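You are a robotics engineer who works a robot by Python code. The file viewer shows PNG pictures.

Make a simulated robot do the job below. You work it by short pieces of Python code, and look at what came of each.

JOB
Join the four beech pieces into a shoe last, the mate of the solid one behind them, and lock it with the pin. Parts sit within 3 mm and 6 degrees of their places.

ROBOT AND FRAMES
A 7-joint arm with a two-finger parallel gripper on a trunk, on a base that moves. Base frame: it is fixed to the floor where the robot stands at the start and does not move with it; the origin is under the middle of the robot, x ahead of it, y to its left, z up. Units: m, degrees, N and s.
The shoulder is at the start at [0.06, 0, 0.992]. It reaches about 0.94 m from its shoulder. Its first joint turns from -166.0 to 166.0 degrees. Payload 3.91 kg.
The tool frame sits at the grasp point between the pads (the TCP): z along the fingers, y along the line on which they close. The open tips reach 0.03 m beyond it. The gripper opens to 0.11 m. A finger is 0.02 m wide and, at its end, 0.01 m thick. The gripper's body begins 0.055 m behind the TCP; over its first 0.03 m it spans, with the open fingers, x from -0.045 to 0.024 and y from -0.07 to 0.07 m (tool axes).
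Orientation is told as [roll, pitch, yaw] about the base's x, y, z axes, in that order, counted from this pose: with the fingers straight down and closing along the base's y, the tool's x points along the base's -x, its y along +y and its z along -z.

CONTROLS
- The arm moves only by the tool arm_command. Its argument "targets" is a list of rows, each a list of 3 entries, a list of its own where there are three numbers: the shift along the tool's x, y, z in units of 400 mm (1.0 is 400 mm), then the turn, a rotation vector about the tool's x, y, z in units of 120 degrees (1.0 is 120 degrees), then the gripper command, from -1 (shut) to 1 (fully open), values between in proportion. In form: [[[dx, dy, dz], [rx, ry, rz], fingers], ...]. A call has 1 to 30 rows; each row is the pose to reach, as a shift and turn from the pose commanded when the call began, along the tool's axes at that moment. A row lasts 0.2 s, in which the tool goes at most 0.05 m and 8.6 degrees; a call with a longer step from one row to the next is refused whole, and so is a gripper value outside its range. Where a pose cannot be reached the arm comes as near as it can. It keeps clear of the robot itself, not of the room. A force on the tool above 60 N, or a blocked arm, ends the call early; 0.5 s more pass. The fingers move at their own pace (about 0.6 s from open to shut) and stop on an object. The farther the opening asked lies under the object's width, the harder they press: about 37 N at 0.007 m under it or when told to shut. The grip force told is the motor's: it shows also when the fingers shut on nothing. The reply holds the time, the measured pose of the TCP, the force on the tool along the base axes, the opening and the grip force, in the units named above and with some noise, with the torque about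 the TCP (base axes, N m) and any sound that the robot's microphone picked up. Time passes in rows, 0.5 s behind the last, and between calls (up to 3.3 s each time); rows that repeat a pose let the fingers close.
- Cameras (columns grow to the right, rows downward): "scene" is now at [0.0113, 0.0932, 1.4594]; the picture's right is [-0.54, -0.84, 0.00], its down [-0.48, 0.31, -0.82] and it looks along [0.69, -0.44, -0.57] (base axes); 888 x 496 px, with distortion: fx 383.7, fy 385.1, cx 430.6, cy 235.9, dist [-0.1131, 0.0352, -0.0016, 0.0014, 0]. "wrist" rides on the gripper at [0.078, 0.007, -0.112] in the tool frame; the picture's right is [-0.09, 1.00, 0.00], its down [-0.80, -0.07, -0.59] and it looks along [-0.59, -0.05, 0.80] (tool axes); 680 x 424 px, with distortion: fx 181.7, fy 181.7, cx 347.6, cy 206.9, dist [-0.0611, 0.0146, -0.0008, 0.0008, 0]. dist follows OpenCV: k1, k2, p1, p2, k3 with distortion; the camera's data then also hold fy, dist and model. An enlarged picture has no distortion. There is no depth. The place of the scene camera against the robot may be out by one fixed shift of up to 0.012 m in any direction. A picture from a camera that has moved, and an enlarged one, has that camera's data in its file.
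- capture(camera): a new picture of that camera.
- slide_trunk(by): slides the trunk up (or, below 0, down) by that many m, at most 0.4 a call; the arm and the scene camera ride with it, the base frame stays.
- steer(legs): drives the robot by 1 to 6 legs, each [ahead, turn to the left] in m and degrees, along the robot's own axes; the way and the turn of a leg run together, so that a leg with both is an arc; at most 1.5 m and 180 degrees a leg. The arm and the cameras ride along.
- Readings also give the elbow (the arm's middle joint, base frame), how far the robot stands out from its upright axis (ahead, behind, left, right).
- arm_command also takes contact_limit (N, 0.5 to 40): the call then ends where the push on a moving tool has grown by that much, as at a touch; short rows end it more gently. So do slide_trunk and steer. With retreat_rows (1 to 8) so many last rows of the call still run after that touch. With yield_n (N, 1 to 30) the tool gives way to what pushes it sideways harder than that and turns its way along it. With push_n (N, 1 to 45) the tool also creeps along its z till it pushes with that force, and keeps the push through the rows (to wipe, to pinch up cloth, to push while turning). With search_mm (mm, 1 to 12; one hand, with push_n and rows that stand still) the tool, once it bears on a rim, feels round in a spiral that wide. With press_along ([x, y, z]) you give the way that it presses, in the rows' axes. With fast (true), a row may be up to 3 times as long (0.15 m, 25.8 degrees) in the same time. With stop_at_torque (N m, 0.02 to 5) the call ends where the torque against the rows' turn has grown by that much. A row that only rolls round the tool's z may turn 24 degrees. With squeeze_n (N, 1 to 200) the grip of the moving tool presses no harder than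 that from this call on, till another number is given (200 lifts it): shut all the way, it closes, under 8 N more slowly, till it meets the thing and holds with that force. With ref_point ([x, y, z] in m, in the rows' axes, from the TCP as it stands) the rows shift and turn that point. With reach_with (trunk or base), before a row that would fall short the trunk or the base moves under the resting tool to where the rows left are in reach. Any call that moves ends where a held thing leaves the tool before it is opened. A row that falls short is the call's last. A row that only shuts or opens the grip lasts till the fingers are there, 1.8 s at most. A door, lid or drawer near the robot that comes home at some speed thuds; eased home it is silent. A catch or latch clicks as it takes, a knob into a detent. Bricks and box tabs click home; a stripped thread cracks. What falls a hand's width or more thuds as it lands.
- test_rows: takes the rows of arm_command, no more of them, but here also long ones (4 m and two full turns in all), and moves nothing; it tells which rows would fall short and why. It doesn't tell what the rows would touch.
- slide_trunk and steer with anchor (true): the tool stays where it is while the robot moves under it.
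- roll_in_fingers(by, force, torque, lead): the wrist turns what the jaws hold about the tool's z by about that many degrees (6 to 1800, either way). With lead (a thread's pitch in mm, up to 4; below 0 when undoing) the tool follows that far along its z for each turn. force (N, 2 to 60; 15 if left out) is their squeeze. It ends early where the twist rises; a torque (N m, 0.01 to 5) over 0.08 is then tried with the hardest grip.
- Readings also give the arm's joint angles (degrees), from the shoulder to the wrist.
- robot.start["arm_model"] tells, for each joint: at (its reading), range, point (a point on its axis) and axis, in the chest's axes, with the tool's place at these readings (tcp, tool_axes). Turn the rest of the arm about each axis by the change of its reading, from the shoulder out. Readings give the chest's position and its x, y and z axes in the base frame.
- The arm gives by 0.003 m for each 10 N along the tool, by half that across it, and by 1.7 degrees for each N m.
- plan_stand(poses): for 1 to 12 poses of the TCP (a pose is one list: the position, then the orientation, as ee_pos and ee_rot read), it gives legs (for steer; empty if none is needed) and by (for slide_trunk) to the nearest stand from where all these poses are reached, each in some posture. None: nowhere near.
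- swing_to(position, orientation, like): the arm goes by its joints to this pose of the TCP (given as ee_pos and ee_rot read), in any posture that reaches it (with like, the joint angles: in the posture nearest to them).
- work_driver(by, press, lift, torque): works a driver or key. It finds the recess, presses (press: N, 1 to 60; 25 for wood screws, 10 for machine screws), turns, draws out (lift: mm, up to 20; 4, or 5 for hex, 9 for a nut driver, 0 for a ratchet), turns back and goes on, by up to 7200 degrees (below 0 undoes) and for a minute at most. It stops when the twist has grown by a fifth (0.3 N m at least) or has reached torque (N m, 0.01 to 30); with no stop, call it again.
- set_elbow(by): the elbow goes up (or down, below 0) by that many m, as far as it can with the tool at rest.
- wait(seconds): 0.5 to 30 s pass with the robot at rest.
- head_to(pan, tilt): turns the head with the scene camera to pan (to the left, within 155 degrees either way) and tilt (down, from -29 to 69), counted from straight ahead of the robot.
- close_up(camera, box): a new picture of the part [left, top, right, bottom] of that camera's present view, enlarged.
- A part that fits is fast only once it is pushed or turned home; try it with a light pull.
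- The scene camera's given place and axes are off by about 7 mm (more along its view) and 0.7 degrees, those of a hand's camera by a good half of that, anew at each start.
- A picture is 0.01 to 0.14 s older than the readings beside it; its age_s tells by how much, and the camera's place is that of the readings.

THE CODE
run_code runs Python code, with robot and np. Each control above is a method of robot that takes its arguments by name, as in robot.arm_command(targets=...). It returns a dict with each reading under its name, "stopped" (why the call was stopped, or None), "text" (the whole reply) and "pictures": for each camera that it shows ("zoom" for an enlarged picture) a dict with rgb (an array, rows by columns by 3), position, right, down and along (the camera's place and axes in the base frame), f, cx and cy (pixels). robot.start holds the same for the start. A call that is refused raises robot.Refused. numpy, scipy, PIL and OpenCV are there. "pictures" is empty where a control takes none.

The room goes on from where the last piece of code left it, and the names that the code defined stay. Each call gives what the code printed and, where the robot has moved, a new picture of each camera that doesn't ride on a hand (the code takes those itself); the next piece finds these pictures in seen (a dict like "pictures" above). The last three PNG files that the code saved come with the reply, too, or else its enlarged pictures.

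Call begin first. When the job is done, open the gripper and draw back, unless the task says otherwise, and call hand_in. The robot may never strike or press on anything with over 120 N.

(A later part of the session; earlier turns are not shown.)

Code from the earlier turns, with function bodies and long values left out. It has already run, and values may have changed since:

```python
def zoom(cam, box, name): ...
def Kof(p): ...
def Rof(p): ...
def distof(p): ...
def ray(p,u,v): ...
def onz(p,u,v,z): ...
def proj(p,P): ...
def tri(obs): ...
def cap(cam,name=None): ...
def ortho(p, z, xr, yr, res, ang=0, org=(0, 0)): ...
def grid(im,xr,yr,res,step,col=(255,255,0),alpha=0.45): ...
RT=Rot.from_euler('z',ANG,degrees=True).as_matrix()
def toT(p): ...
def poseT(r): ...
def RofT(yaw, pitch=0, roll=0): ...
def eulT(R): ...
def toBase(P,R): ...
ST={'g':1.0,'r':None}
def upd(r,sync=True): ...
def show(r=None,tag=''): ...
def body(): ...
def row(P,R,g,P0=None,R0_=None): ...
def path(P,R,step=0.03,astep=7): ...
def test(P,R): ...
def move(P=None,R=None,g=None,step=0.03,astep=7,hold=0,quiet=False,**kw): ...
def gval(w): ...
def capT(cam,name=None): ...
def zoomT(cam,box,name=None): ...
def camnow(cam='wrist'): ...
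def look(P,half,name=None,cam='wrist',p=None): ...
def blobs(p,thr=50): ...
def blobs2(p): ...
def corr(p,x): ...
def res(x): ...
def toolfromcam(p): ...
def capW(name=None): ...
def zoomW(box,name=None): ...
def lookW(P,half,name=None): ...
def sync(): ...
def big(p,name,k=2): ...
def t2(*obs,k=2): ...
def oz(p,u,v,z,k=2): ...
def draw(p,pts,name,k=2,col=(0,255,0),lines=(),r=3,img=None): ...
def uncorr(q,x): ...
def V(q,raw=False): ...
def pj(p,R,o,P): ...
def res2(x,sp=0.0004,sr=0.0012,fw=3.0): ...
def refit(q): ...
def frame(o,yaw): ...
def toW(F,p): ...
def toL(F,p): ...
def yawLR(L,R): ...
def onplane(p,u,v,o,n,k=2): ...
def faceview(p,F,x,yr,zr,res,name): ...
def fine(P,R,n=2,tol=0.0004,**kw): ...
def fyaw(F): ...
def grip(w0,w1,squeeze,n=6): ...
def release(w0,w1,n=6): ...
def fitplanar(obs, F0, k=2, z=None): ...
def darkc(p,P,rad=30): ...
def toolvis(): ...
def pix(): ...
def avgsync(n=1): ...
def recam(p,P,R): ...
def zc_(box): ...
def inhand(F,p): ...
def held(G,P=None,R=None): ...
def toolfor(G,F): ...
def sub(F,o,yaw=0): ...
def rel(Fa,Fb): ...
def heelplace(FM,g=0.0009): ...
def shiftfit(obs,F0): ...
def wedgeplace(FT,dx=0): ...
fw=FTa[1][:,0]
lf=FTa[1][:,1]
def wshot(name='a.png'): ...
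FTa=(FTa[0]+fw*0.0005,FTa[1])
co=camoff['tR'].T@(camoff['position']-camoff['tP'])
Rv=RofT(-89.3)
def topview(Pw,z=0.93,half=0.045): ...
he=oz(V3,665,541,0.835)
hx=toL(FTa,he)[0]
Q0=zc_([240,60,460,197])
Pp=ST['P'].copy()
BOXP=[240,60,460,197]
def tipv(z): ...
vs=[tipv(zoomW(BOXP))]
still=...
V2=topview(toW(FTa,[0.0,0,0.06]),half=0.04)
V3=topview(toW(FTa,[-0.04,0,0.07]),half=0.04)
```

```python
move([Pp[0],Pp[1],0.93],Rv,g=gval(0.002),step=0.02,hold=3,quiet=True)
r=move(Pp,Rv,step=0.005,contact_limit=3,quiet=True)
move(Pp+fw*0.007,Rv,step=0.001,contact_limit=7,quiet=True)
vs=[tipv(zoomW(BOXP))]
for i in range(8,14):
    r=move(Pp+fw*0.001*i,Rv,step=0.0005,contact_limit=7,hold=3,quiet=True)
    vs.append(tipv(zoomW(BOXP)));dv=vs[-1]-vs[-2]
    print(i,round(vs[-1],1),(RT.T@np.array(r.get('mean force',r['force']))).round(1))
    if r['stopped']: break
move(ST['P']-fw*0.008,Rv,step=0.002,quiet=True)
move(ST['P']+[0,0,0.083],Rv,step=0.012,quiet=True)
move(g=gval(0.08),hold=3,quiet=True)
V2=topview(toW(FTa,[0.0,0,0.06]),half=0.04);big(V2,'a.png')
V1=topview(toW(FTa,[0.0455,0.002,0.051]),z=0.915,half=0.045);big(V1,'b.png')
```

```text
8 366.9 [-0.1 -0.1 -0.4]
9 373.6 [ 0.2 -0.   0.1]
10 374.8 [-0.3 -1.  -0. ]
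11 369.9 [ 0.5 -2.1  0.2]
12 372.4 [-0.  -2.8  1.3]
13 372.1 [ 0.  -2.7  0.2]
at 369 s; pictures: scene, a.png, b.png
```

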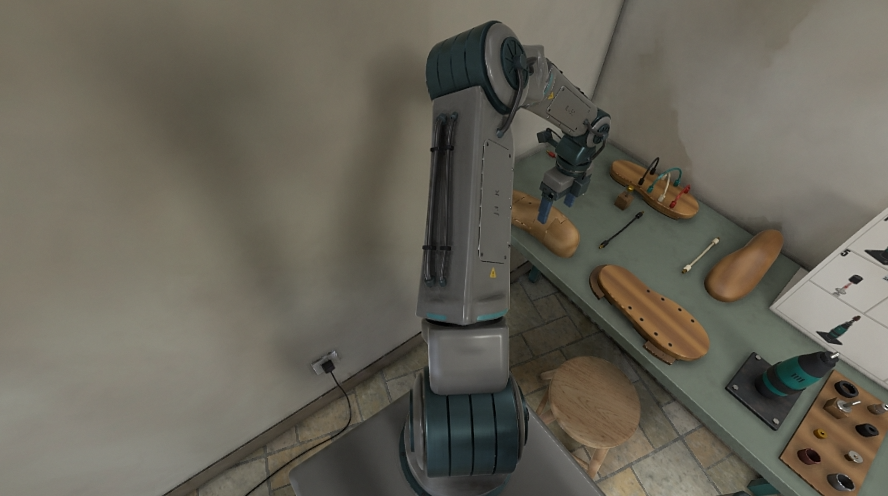

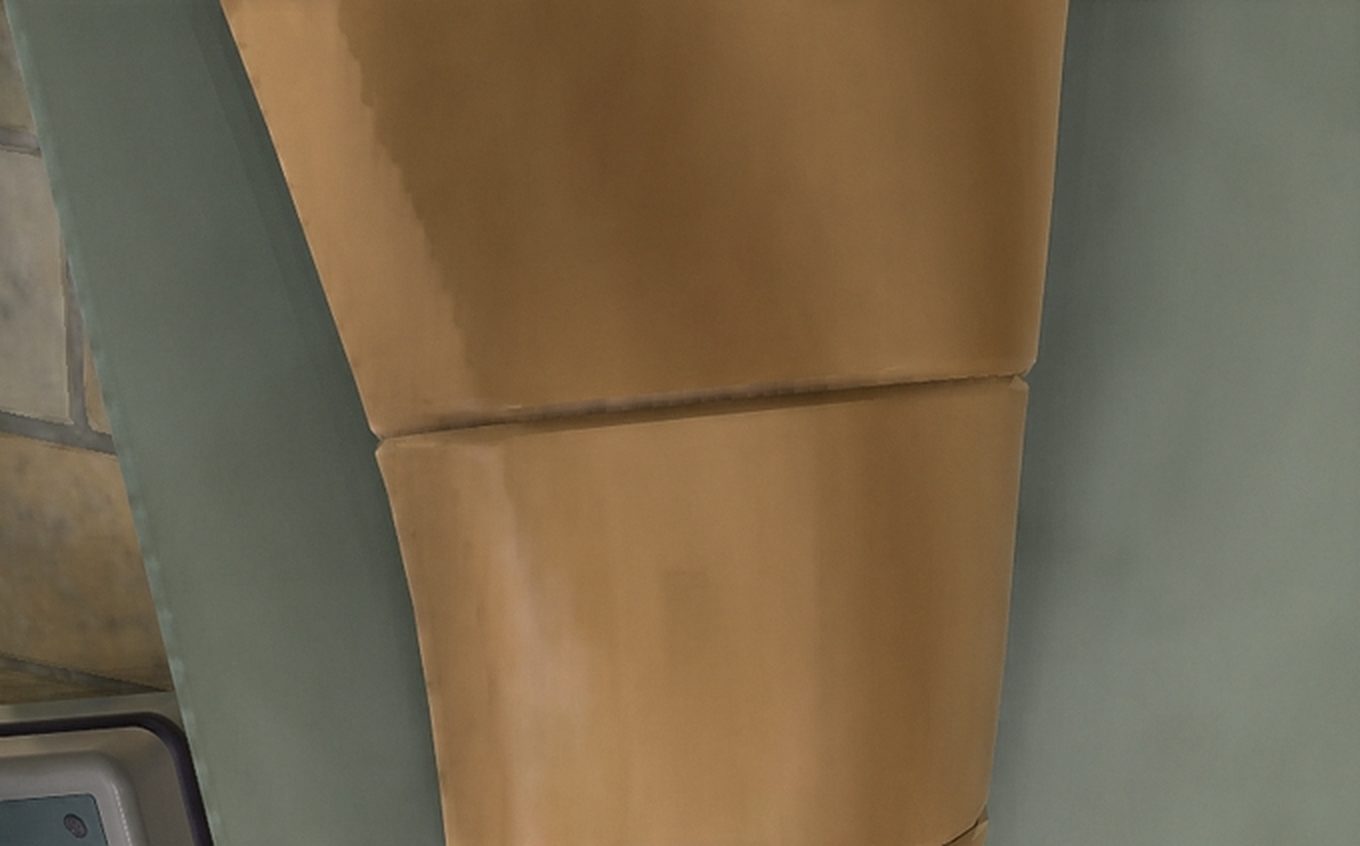

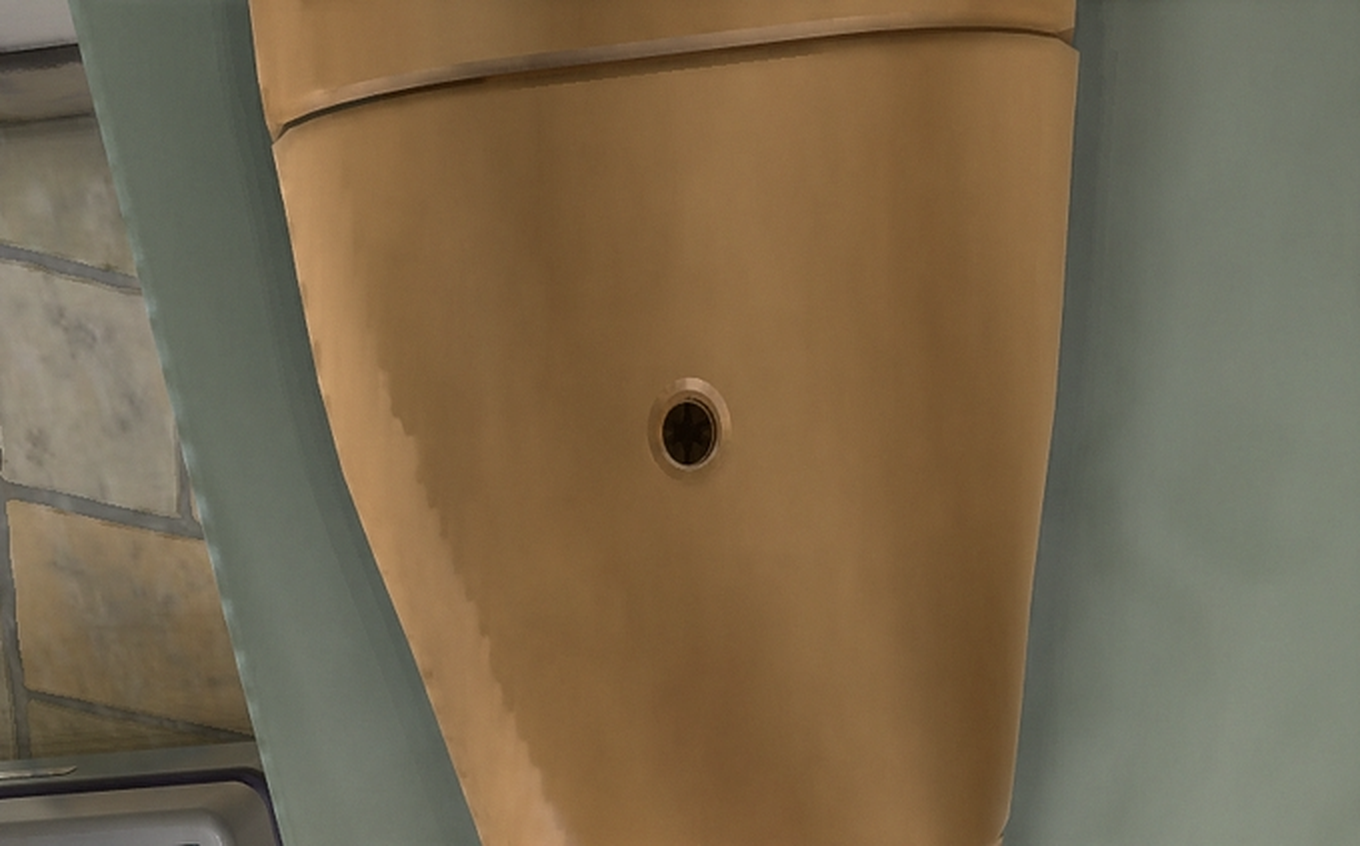

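```python
HOLE=oz(V1,690,428,0.851);print('hole',HOLE)
move([0.60,0.78,0.96],RofT(-30),g=gval(0.06),quiet=True)
move([0.67,0.74,0.93],RofT(16,-15),hold=2);body()
print(ST['R'][:,2])
N2=lookW([0.763,0.76,0.835],0.045);big(N2,'a.png')
move([0.68,0.81,0.94],RofT(-35,-10),hold=2);body()
N3=lookW([0.763,0.76,0.835],0.045);big(N3,'b.png')
for pit in (0,-10,-15,-20): print(pit,test([0.763,0.76,0.88],RofT(16,pit)),'|',test([0.763,0.76,0.93],RofT(16,pit)))
```

```text
hole [0.5167 0.876  0.851 ]
 P [0.6706 0.7388 0.9306] eul [ -0.1 -14.9  16.1] F [ 0.8  0.7 -0.9] T [0.02 0.02 0.  ] open 0.0601 ff 0.1 stop None
    ['mean force: [-0.16, -0.21, 0.02]', "joints allow a turn about the tool's z of: [210.0, -200.0]"]
base [0.0227 0.4861 1.0737] head 89.8 joints [62.4, 50.2, -18.2, 75.3, 20.0, 42.4, -12.0] elbow [0.3059 0.6783 1.2876] trunk [-0.519, 0.091]
[ 0.2488  0.0713 -0.9659]
 P [0.6803 0.8093 0.9415] eul [ -0.3  -9.7 -35.1] F [-0.3  0.2  0.3] T [ 0.01 -0.   -0.01] open 0.0601 ff 0.0 stop None
    ['mean force: [-0.19, 0.57, -0.14]', "joints allow a turn about the tool's z of: [130.0, -240.0]"]
base [0.0226 0.4858 1.0737] head 89.8 joints [52.0, 64.0, -34.7, 50.1, 24.5, 67.0, 48.5] elbow [0.3192 0.7477 1.2126] trunk [-0.519, 0.091]
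0 would fall short: row 1 (row 1: the arm is stretched; short by 0.044 m and 20.0 degrees; no clear posture reaches the last pose from here; it does with the tool turned by [-24.0, -17.0, 0.0] degrees about the base axes; with reach_with the robot looks for a place from which the rows are in reach) | would fall short: row 1 (row 1: the arm is stretched; short by 0.041 m and 21.0 degrees; no clear posture reaches the last pose from here; it does with the tool turned by [-24.0, -17.0, 0.0] degrees about the base axes; with reach_with the robot looks for a place from which the rows are in reach)
-10 every row is in reach | would fall short: row 1 (row 1: the arm is stretched; short by 0.004 m and 1.0 degrees; the last pose is in reach with the trunk moved by 0.05 m; with reach_with the robot looks for a place from which the rows are in reach)
-15 every row is in reach | every row is in reach
-20 every row is in reach | every row is in reach
at 375 s; pictures: scene, a.png, b.png
```

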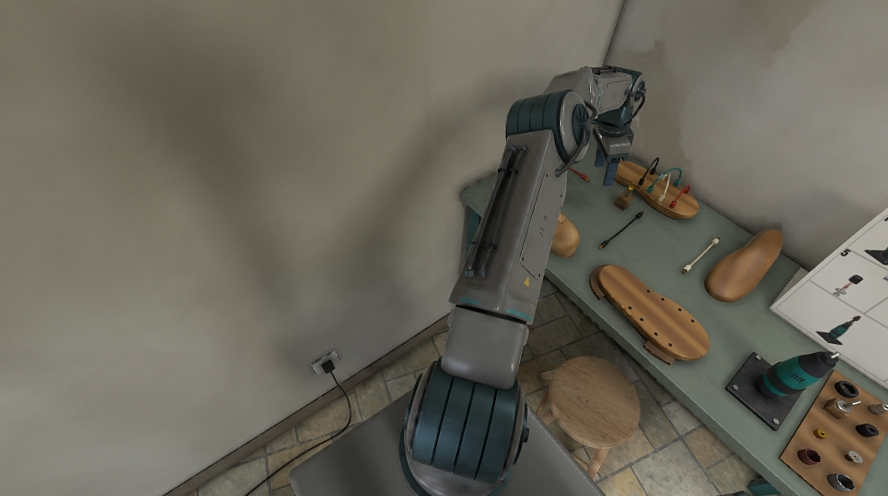

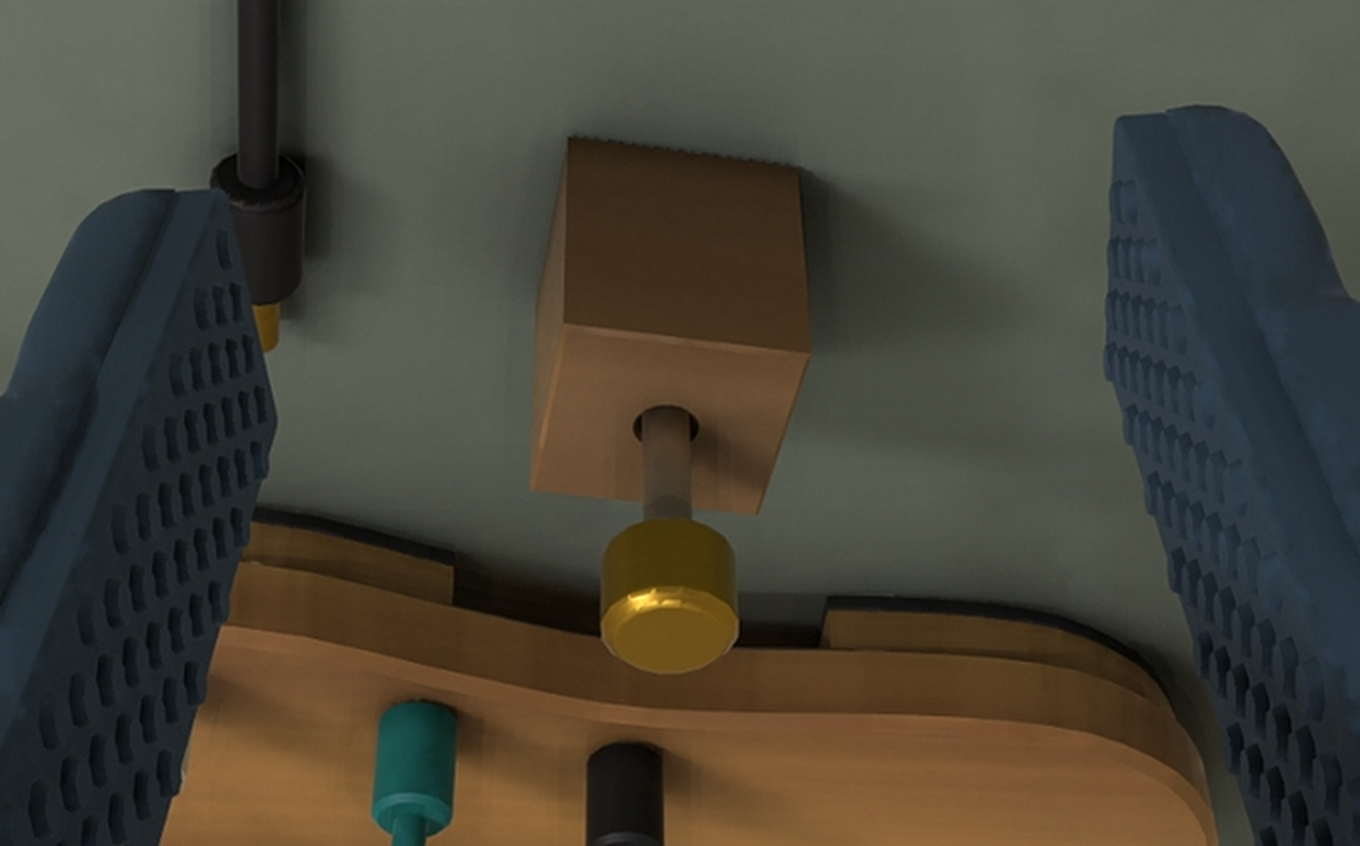

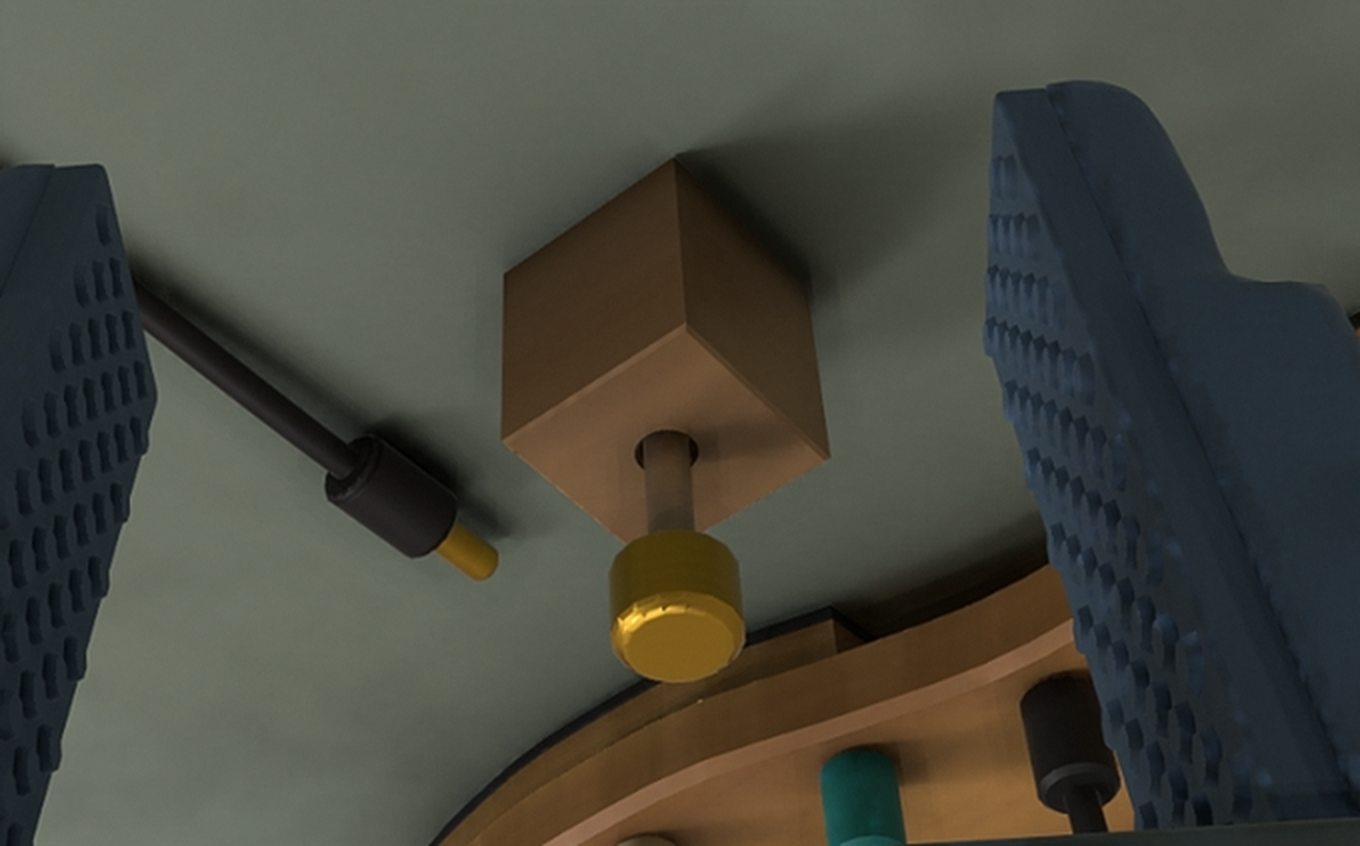

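```python
top,e=t2((N2,670,640),(N3,679,645));print('top',top,e)
bh,e=t2((N2,666,427),(N3,667,452));print('block hole',bh,e)
print('block corners',t2((N2,569,137),(N3,504,274)),t2((N2,799,167),(N3,675,157)),t2((N2,810,355),(N3,686,326)))
d=np.linalg.norm((top-N2['position'])@Rof(N2)[2]);print('head dia',137/2/N2['f']*d,'shaft',49/2/N2['f']*np.linalg.norm((top-[0,0,0.022]-N2['position'])@Rof(N2)[2]))
n_=np.array([np.cos(np.radians(16)),np.sin(np.radians(16)),0])
print('head lower rim',onplane(N2,668,519,top-n_*0.008,n_),'upper rim',onplane(N2,668,587,top-n_*0.008,n_))
Rp=RofT(16,-15)
def pinpose(top,R,depth=0.0085):
    tip=top-np.array([0,0,depth]);return tip-R[:,2]*0.03
Pn=pinpose(top,Rp);print(Pn)
move([0.70,0.75,0.94],Rp,g=gval(0.04),quiet=True)
move(Pn+[0,0,0.025],Rp,step=0.01,contact_limit=3,hold=2);avgsync()
BOXN=[285,125,405,200]
z=zc_(BOXN);draw(z,[top,bh],'a.png');
```

```text
top [0.763  0.7578 0.8694] [0.001, 0.001]
block hole [0.7631 0.7577 0.8369] [0.001, 0.001]
block corners (array([0.7483, 0.7429, 0.8036]), [0.0009, 0.0009]) (array([0.7481, 0.7724, 0.8032]), [0.001, 0.001]) (array([0.7483, 0.772 , 0.8366]), [0.0011, 0.0011])
head dia 0.015342751514159675 shaft 0.0058015622146815994
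head lower rim [0.7551 0.7565 0.8572] upper rim [0.7551 0.7564 0.867 ]
[0.7556 0.7557 0.8899]
 P [0.7573 0.7557 0.9155] eul [ -0.4 -14.7  15.8] F [-0.4 -0.4 -0.1] T [0.03 0.03 0.01] open 0.0397 ff 0.0 stop None
    ['mean force: [0.49, -0.22, -0.01]', "joints allow a turn about the tool's z of: [190.0, -180.0]"]
offset [1.2 2.3 1.2] [-0.28  0.14 -0.27]
at 380 s; pictures: scene, a.png
```

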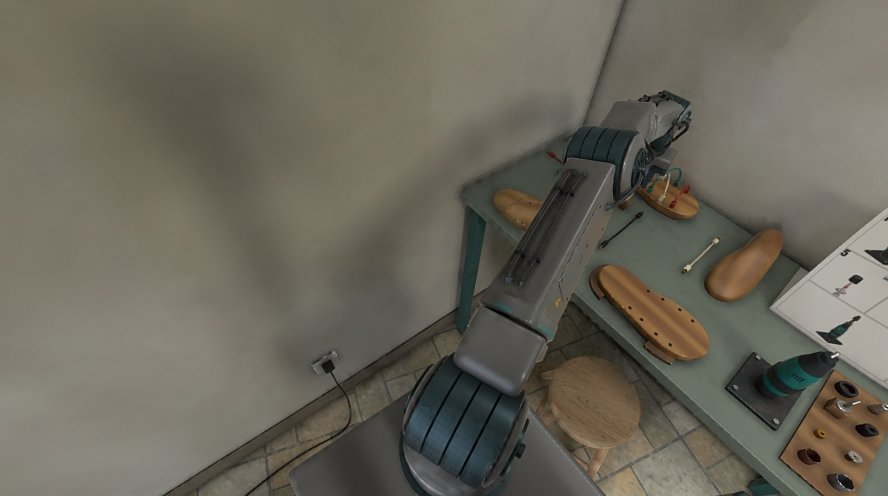

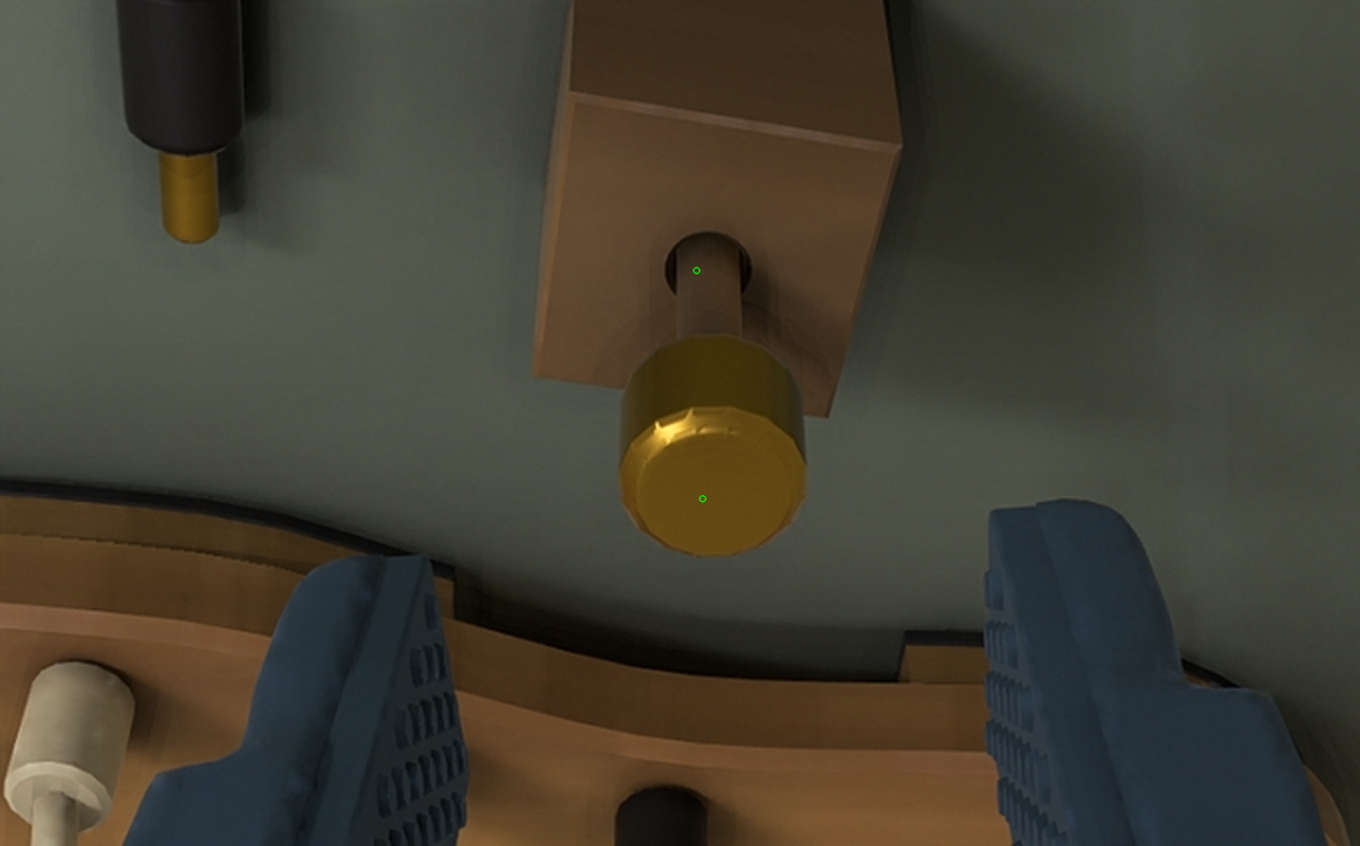

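```python
def onvert(p,u,v,xy):
    o,d=ray(p,(u+.5)/2-.5,(v+.5)/2-.5);t=((np.array(xy[:2])-o[:2])@d[:2])/(d[:2]@d[:2]);return (o+t*d)[2]
for p,b,tp,hh,tt in ((N2,(799,167),(810,355),(666,427),(670,640)),(N3,(675,157),(686,326),(667,452),(679,645))):
    c=oz(p,*b,0.8);zc1=onvert(p,*tp,c);h=oz(p,*hh,zc1+0.0004);print(c,zc1,h,onvert(p,*tt,h))
h=oz(z,708,270,0.8338);print(h,onvert(z,713,494,h))
top=np.array([h[0],h[1],0.8665]);print(oz(z,713,494,0.8665))
top=(top+oz(z,713,494,0.8665))/2
Pn=pinpose(top,Rp,0.009);print(Pn)
r=move(Pn,Rp,step=0.003,contact_limit=3,hold=2)
z=zc_(BOXN);draw(z,[top,h],'a.png');print(zoomW(BOXN)['tP'])
```

```text
[0.7494 0.7733 0.8   ] 0.833768964919108 [0.7646 0.7584 0.8342] 0.8669699494435712
[0.7512 0.7706 0.8   ] 0.8344145780396143 [0.7659 0.756  0.8348] 0.8676774080913342
[0.7649 0.7593 0.8338] 0.8662989996269999
[0.7647 0.7591 0.8665]
[0.7573 0.757  0.8865]
 P [0.7569 0.7548 0.8868] eul [ -0.3 -14.9  15.9] F [0.2 0.3 0. ] T [0. 0. 0.] open 0.0397 ff 0.1 stop None
    ['mean force: [-0.4, 0.11, -0.18]', "joints allow a turn about the tool's z of: [190.0, -180.0]"]
[0.7578 0.7546 0.8865]
at 383 s; pictures: scene, a.png
```

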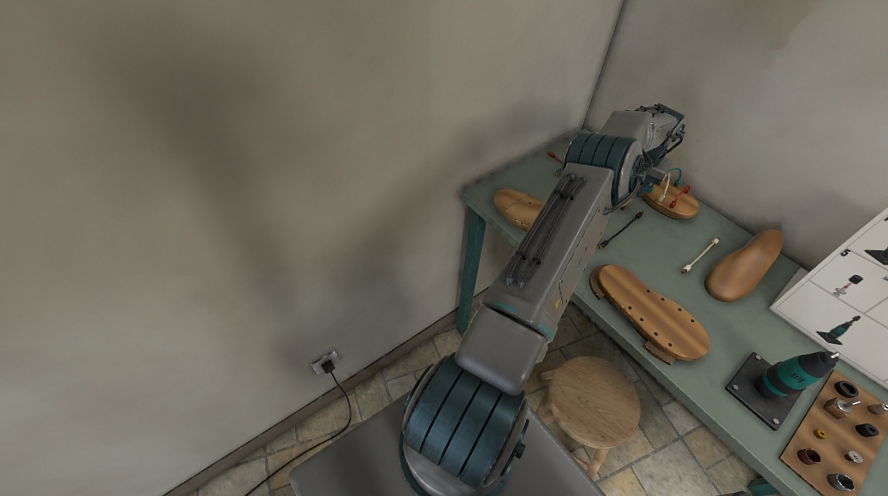

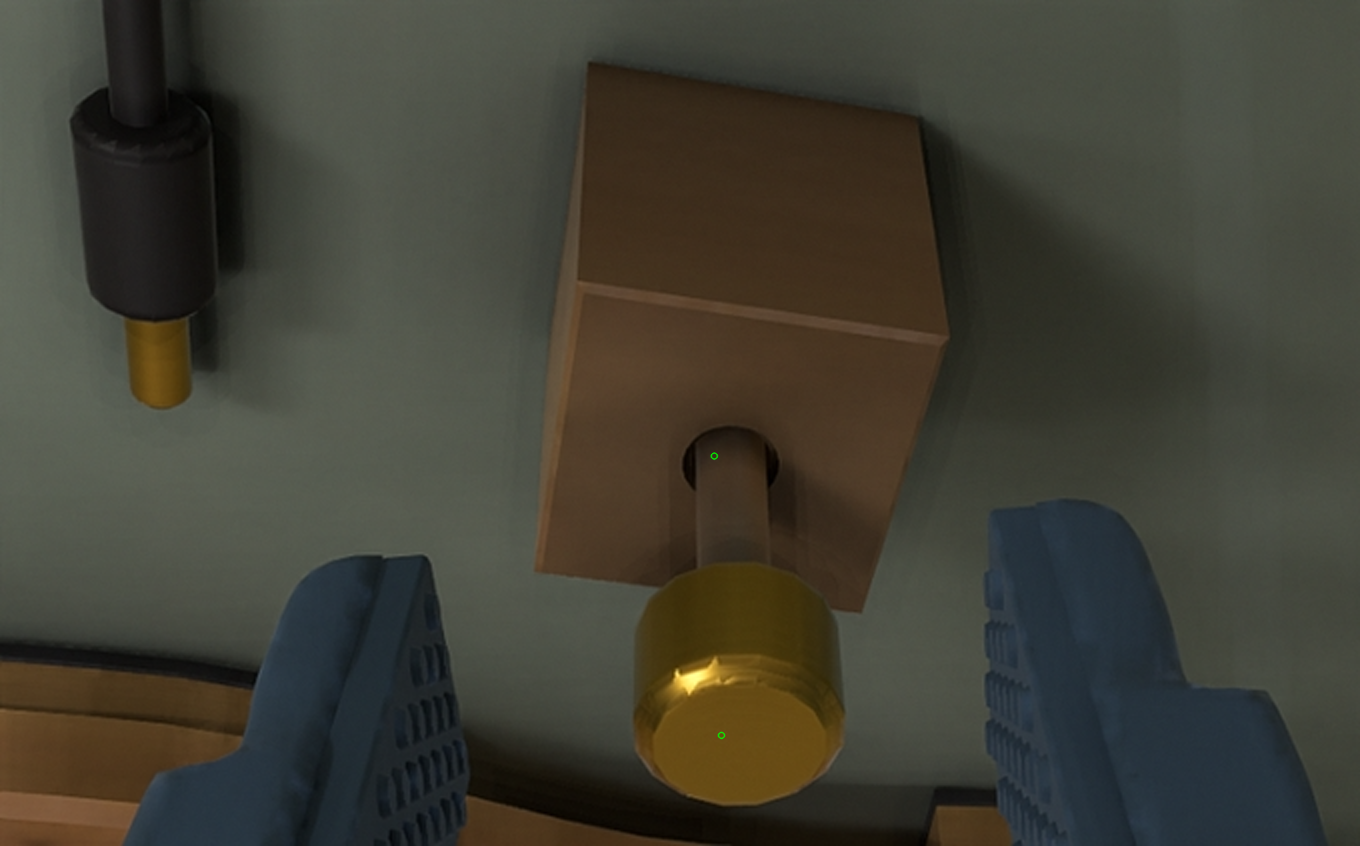

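```python
d=oz(z,739,741,0.8665)-top;print(d*1000)
top=top+d
Pn=pinpose(top,Rp,0.0105)
move(Pn,Rp,step=0.001,hold=2,quiet=True)
Na=zc_(BOXN)
grip(0.028,0.004,15,n=7)
Nb=zc_(BOXN)
r=move(Pn+[0,0,0.02],Rp,step=0.002,contact_limit=4,hold=2)
Nc=zc_(BOXN)
if not r['stopped']: r=move(Pn+[0,0,0.045],Rp,step=0.003,contact_limit=4,hold=2)
Nd=zc_(BOXN)
big(np.vstack([np.hstack([Na['rgb'],Nb['rgb']]),np.hstack([Nc['rgb'],Nd['rgb']])]),'a.png',1);big(Nd,'b.png')
```

```text
[0.3986 1.4436 0.    ]
 P [0.7575 0.7558 0.8844] eul [ -0.2 -15.1  15.8] F [-1.  -0.4  0.3] T [-0.03 -0.01  0.  ] open 0.0147 ff 14.3 stop None
    ['mean force: [-0.06, 0.05, 0.29]', "joints allow a turn about the tool's z of: [190.0, -180.0]"]
 P [0.7575 0.7564 0.9036] eul [ -0.2 -15.1  15.8] F [ 1.  -0.4  1.1] T [-0.01 -0.01  0.01] open 0.0147 ff 14.3 stop None
    ['mean force: [0.0, -0.55, -0.09]', "joints allow a turn about the tool's z of: [190.0, -180.0]"]
 P [0.7575 0.7558 0.9306] eul [ -0.2 -15.1  15.8] F [ 0.6 -0.  -0.2] T [0.   0.01 0.  ] open 0.0147 ff 14.3 stop None
    ['mean force: [0.32, 0.11, -0.5]', "joints allow a turn about the tool's z of: [190.0, -180.0]"]
at 392 s; pictures: scene, a.png, b.png
```

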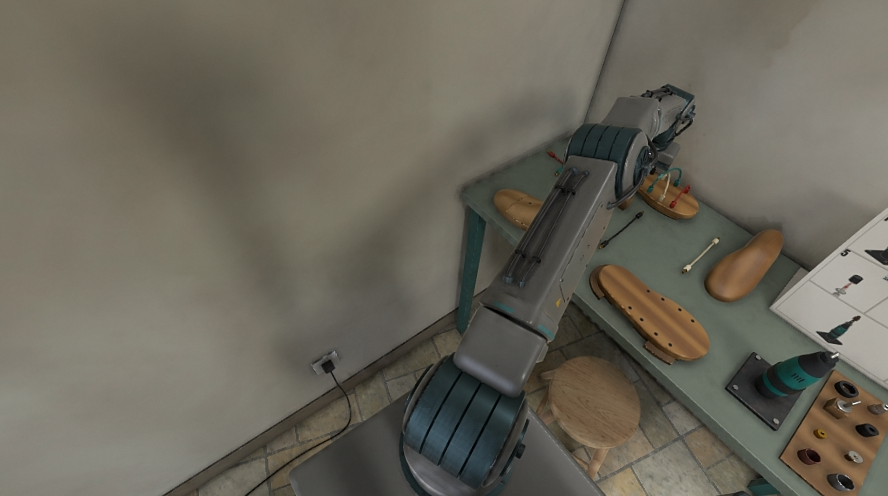

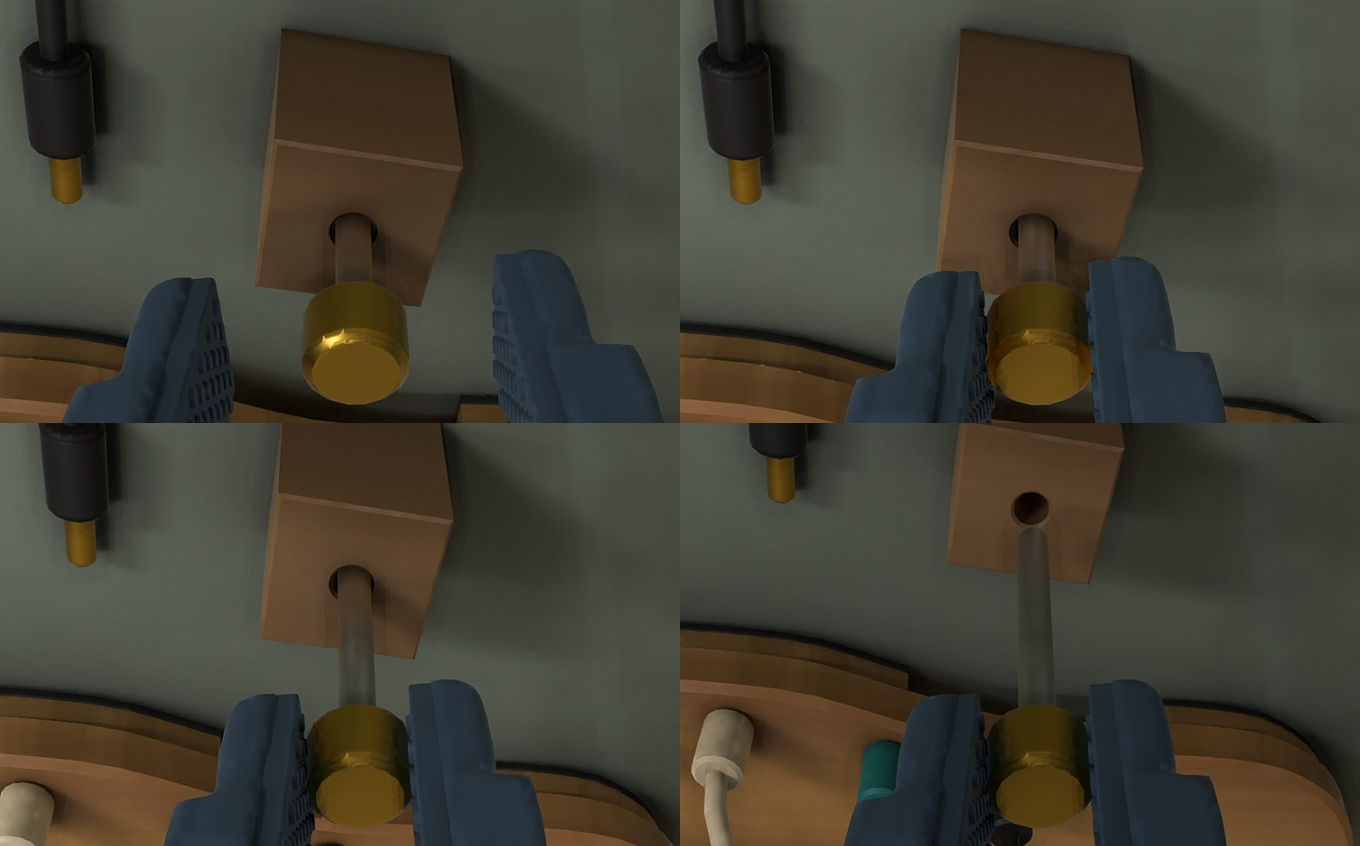

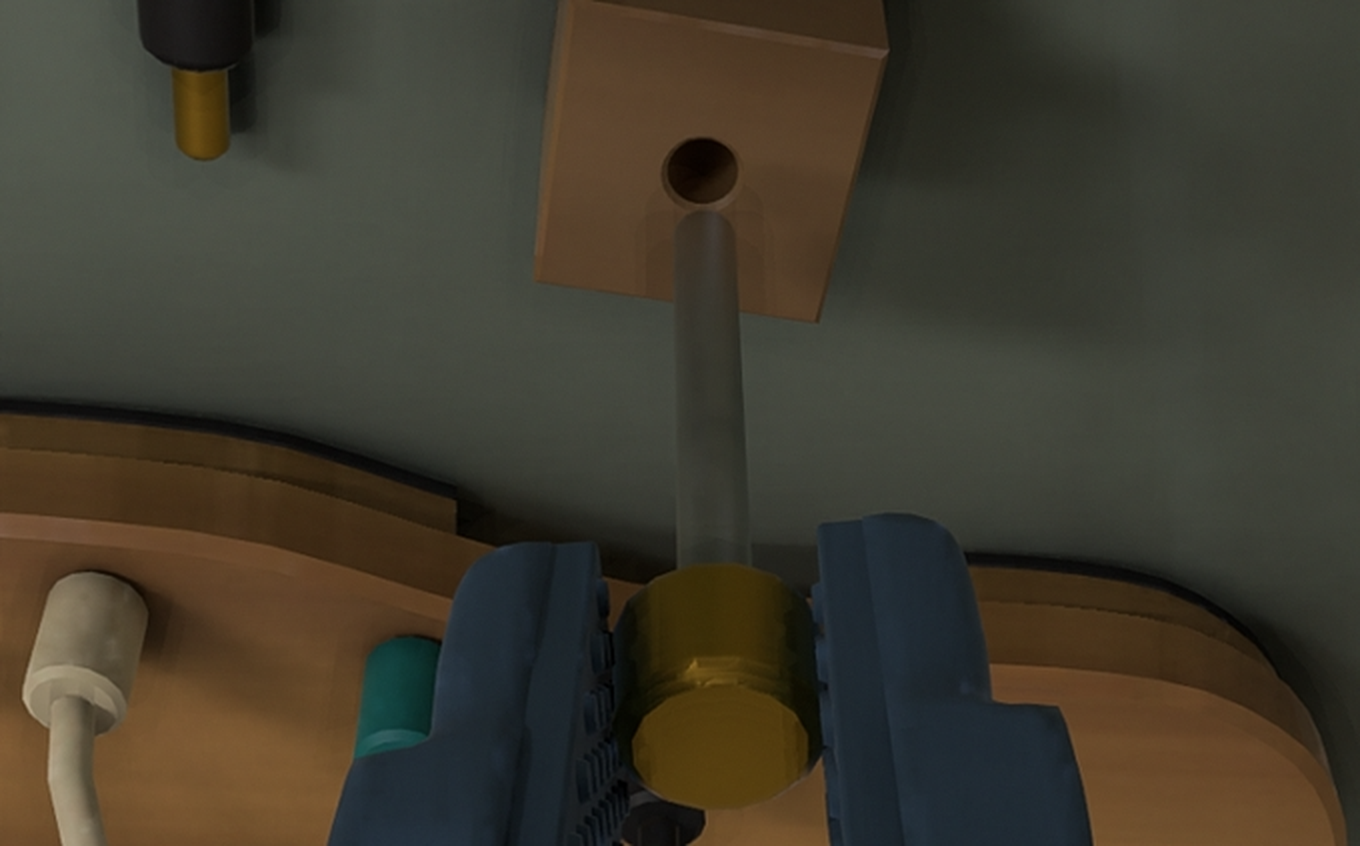

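```python
ztop=0.8665+0.045
pt=oz(Nd,720,745,ztop)
ztip=onvert(Nd,705,209,pt-n_*0.002);print('top',pt,'tip z',ztip,'len',ztop-ztip,'head bottom',ztop-onvert(Nd,714,564,pt-n_*0.0078))
print('lateral check',onplane(Nd,706,235,pt,n_)-pt,onplane(Nd,714,560,pt,n_)-pt)
PLEN=ztop-ztip
tipW=onplane(Nd,705.5,225,pt,n_);tipW[2]=ztip
tipL=ST['R'].T@(tipW-ST['P']);topL=ST['R'].T@(pt-ST['P']);print(tipL,topL)
move([0.745,0.755,0.955],Rp,step=0.01,quiet=True)
move([0.60,0.80,0.975],Rp,step=0.02,quiet=True)
Ri=RofT(-89.3,-15)
# turn about the vertical only
for y in np.linspace(16,-89.3,4)[1:]: move(None,RofT(y,-15),astep=6,quiet=True)
Pi=HOLE-Ri@tipL;print(Pi,test(Pi+[0,0,0.03],Ri))
move(Pi+[0,0,0.04],Ri,step=0.015,contact_limit=4,quiet=True);avgsync();body()
r=move(Pi+[0,0,0.012],Ri,step=0.003,contact_limit=3,hold=2)
z=zc_(BOXN);draw(z,[HOLE,ST['P']+ST['R']@tipL],'a.png');print(zoomW(BOXN)['tP'],ST['P']);body()
```

```text
top [0.7647 0.7604 0.9115] tip z 0.8441707872320845 len 0.06732921276791559 head bottom 0.010941432021452813
lateral check [-0.      0.     -0.0662] [ 0.     -0.0001 -0.0204]
[ 0.0152 -0.0001  0.0848] [-0.0022 -0.0001  0.0197]
[0.5167 0.8833 0.9368] every row is in reach
offset [-0.3 -1.9 -1.3] [ 0.03  0.05 -0.06]
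base [0.0235 0.4859 1.0719] head 89.8 joints [23.6, 57.8, -54.4, 72.1, 31.1, 75.8, 105.5] elbow [0.1838 0.8367 1.257 ] trunk [-0.519, 0.091]
 P [0.5167 0.8828 0.9491] eul [ -0.1 -15.  -89.4] F [-0.1  0.1 -0.4] T [-0.01  0.   -0.03] open 0.0147 ff 14.3 stop None
    ['mean force: [0.25, -0.21, -0.48]', "joints allow a turn about the tool's z of: [80.0, -320.0]"]
[0.5171 0.8829 0.9496] [0.5167 0.8833 0.9488]
base [0.0234 0.4858 1.0719] head 89.8 joints [24.0, 59.8, -53.2, 72.9, 32.2, 73.2, 105.4] elbow [0.1923 0.8408 1.246 ] trunk [-0.519, 0.091]
at 407 s; pictures: scene, a.png
```

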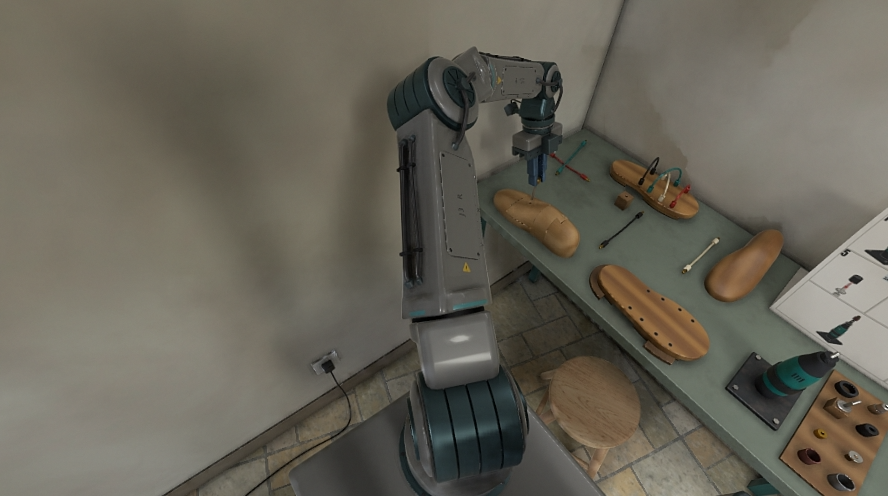

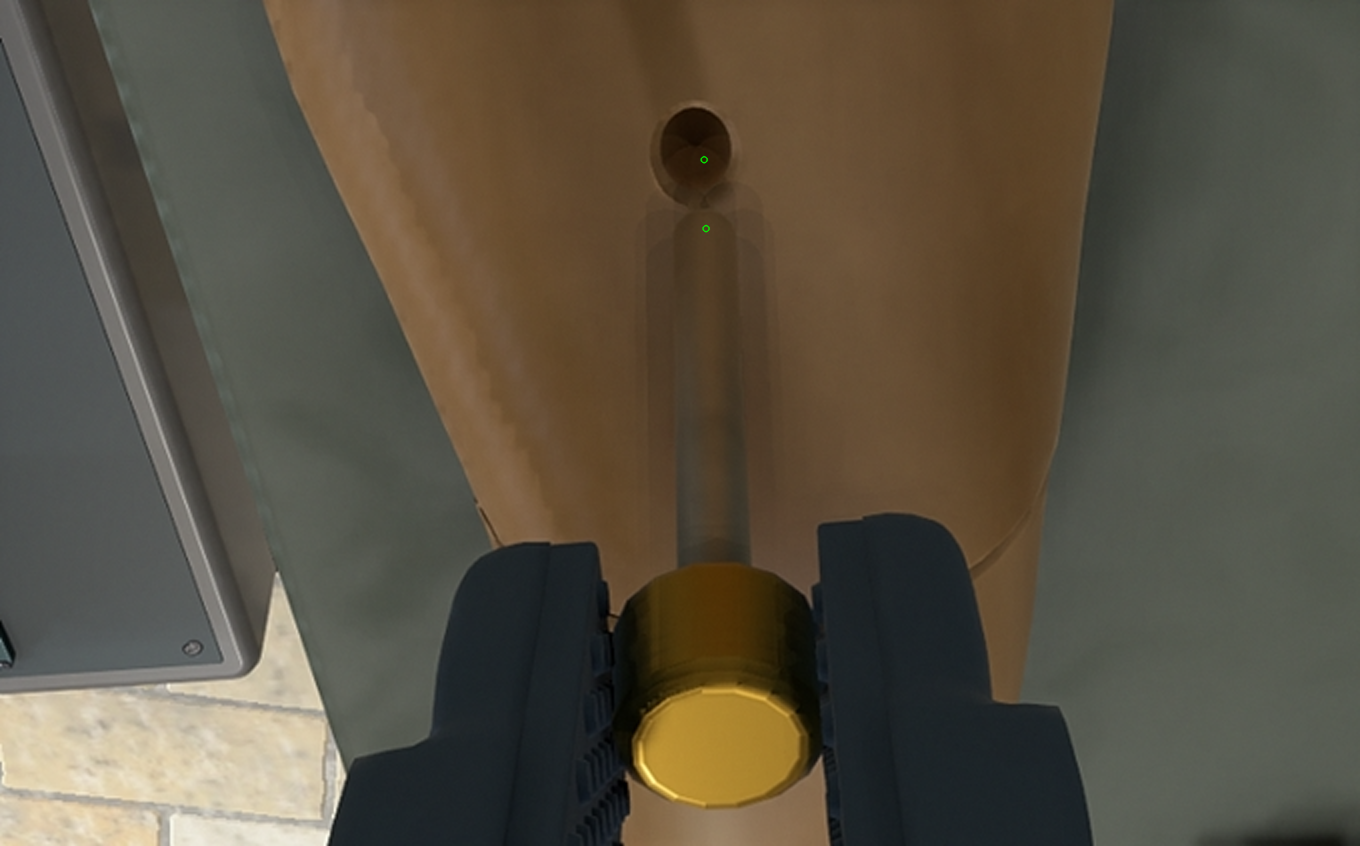

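```python
H2_=oz(z,696,149,0.851);print((H2_-HOLE)*1000)
HOLE=HOLE+(H2_-HOLE)*[1,0.7,0]
Pi=HOLE-Ri@tipL
r=move(Pi+[0,0,0.005],Ri,step=0.001,contact_limit=2.5,hold=2)
BOXN2=[298,118,394,178]
z=zc_(BOXN2);z['rgb']=np.clip(z['rgb']*1.6,0,255).astype('u1');draw(z,[HOLE,ST['P']+ST['R']@tipL],'a.png')
S=capT('scene');zs=look(HOLE+[0,0,0.025],0.03,cam='scene',p=S);big(zs,'b.png',2)
```

```text
[-0.6693  1.143   0.    ]
 P [0.5172 0.8818 0.9427] eul [ -0.1 -15.  -89.4] F [ 0.3 -0.2 -0.2] T [ 0.03 -0.    0.01] open 0.0147 ff 13.7 stop None
    ['mean force: [-0.26, 0.08, -0.2]', "joints allow a turn about the tool's z of: [80.0, -320.0]"]
at 410 s; pictures: scene, a.png, b.png
```

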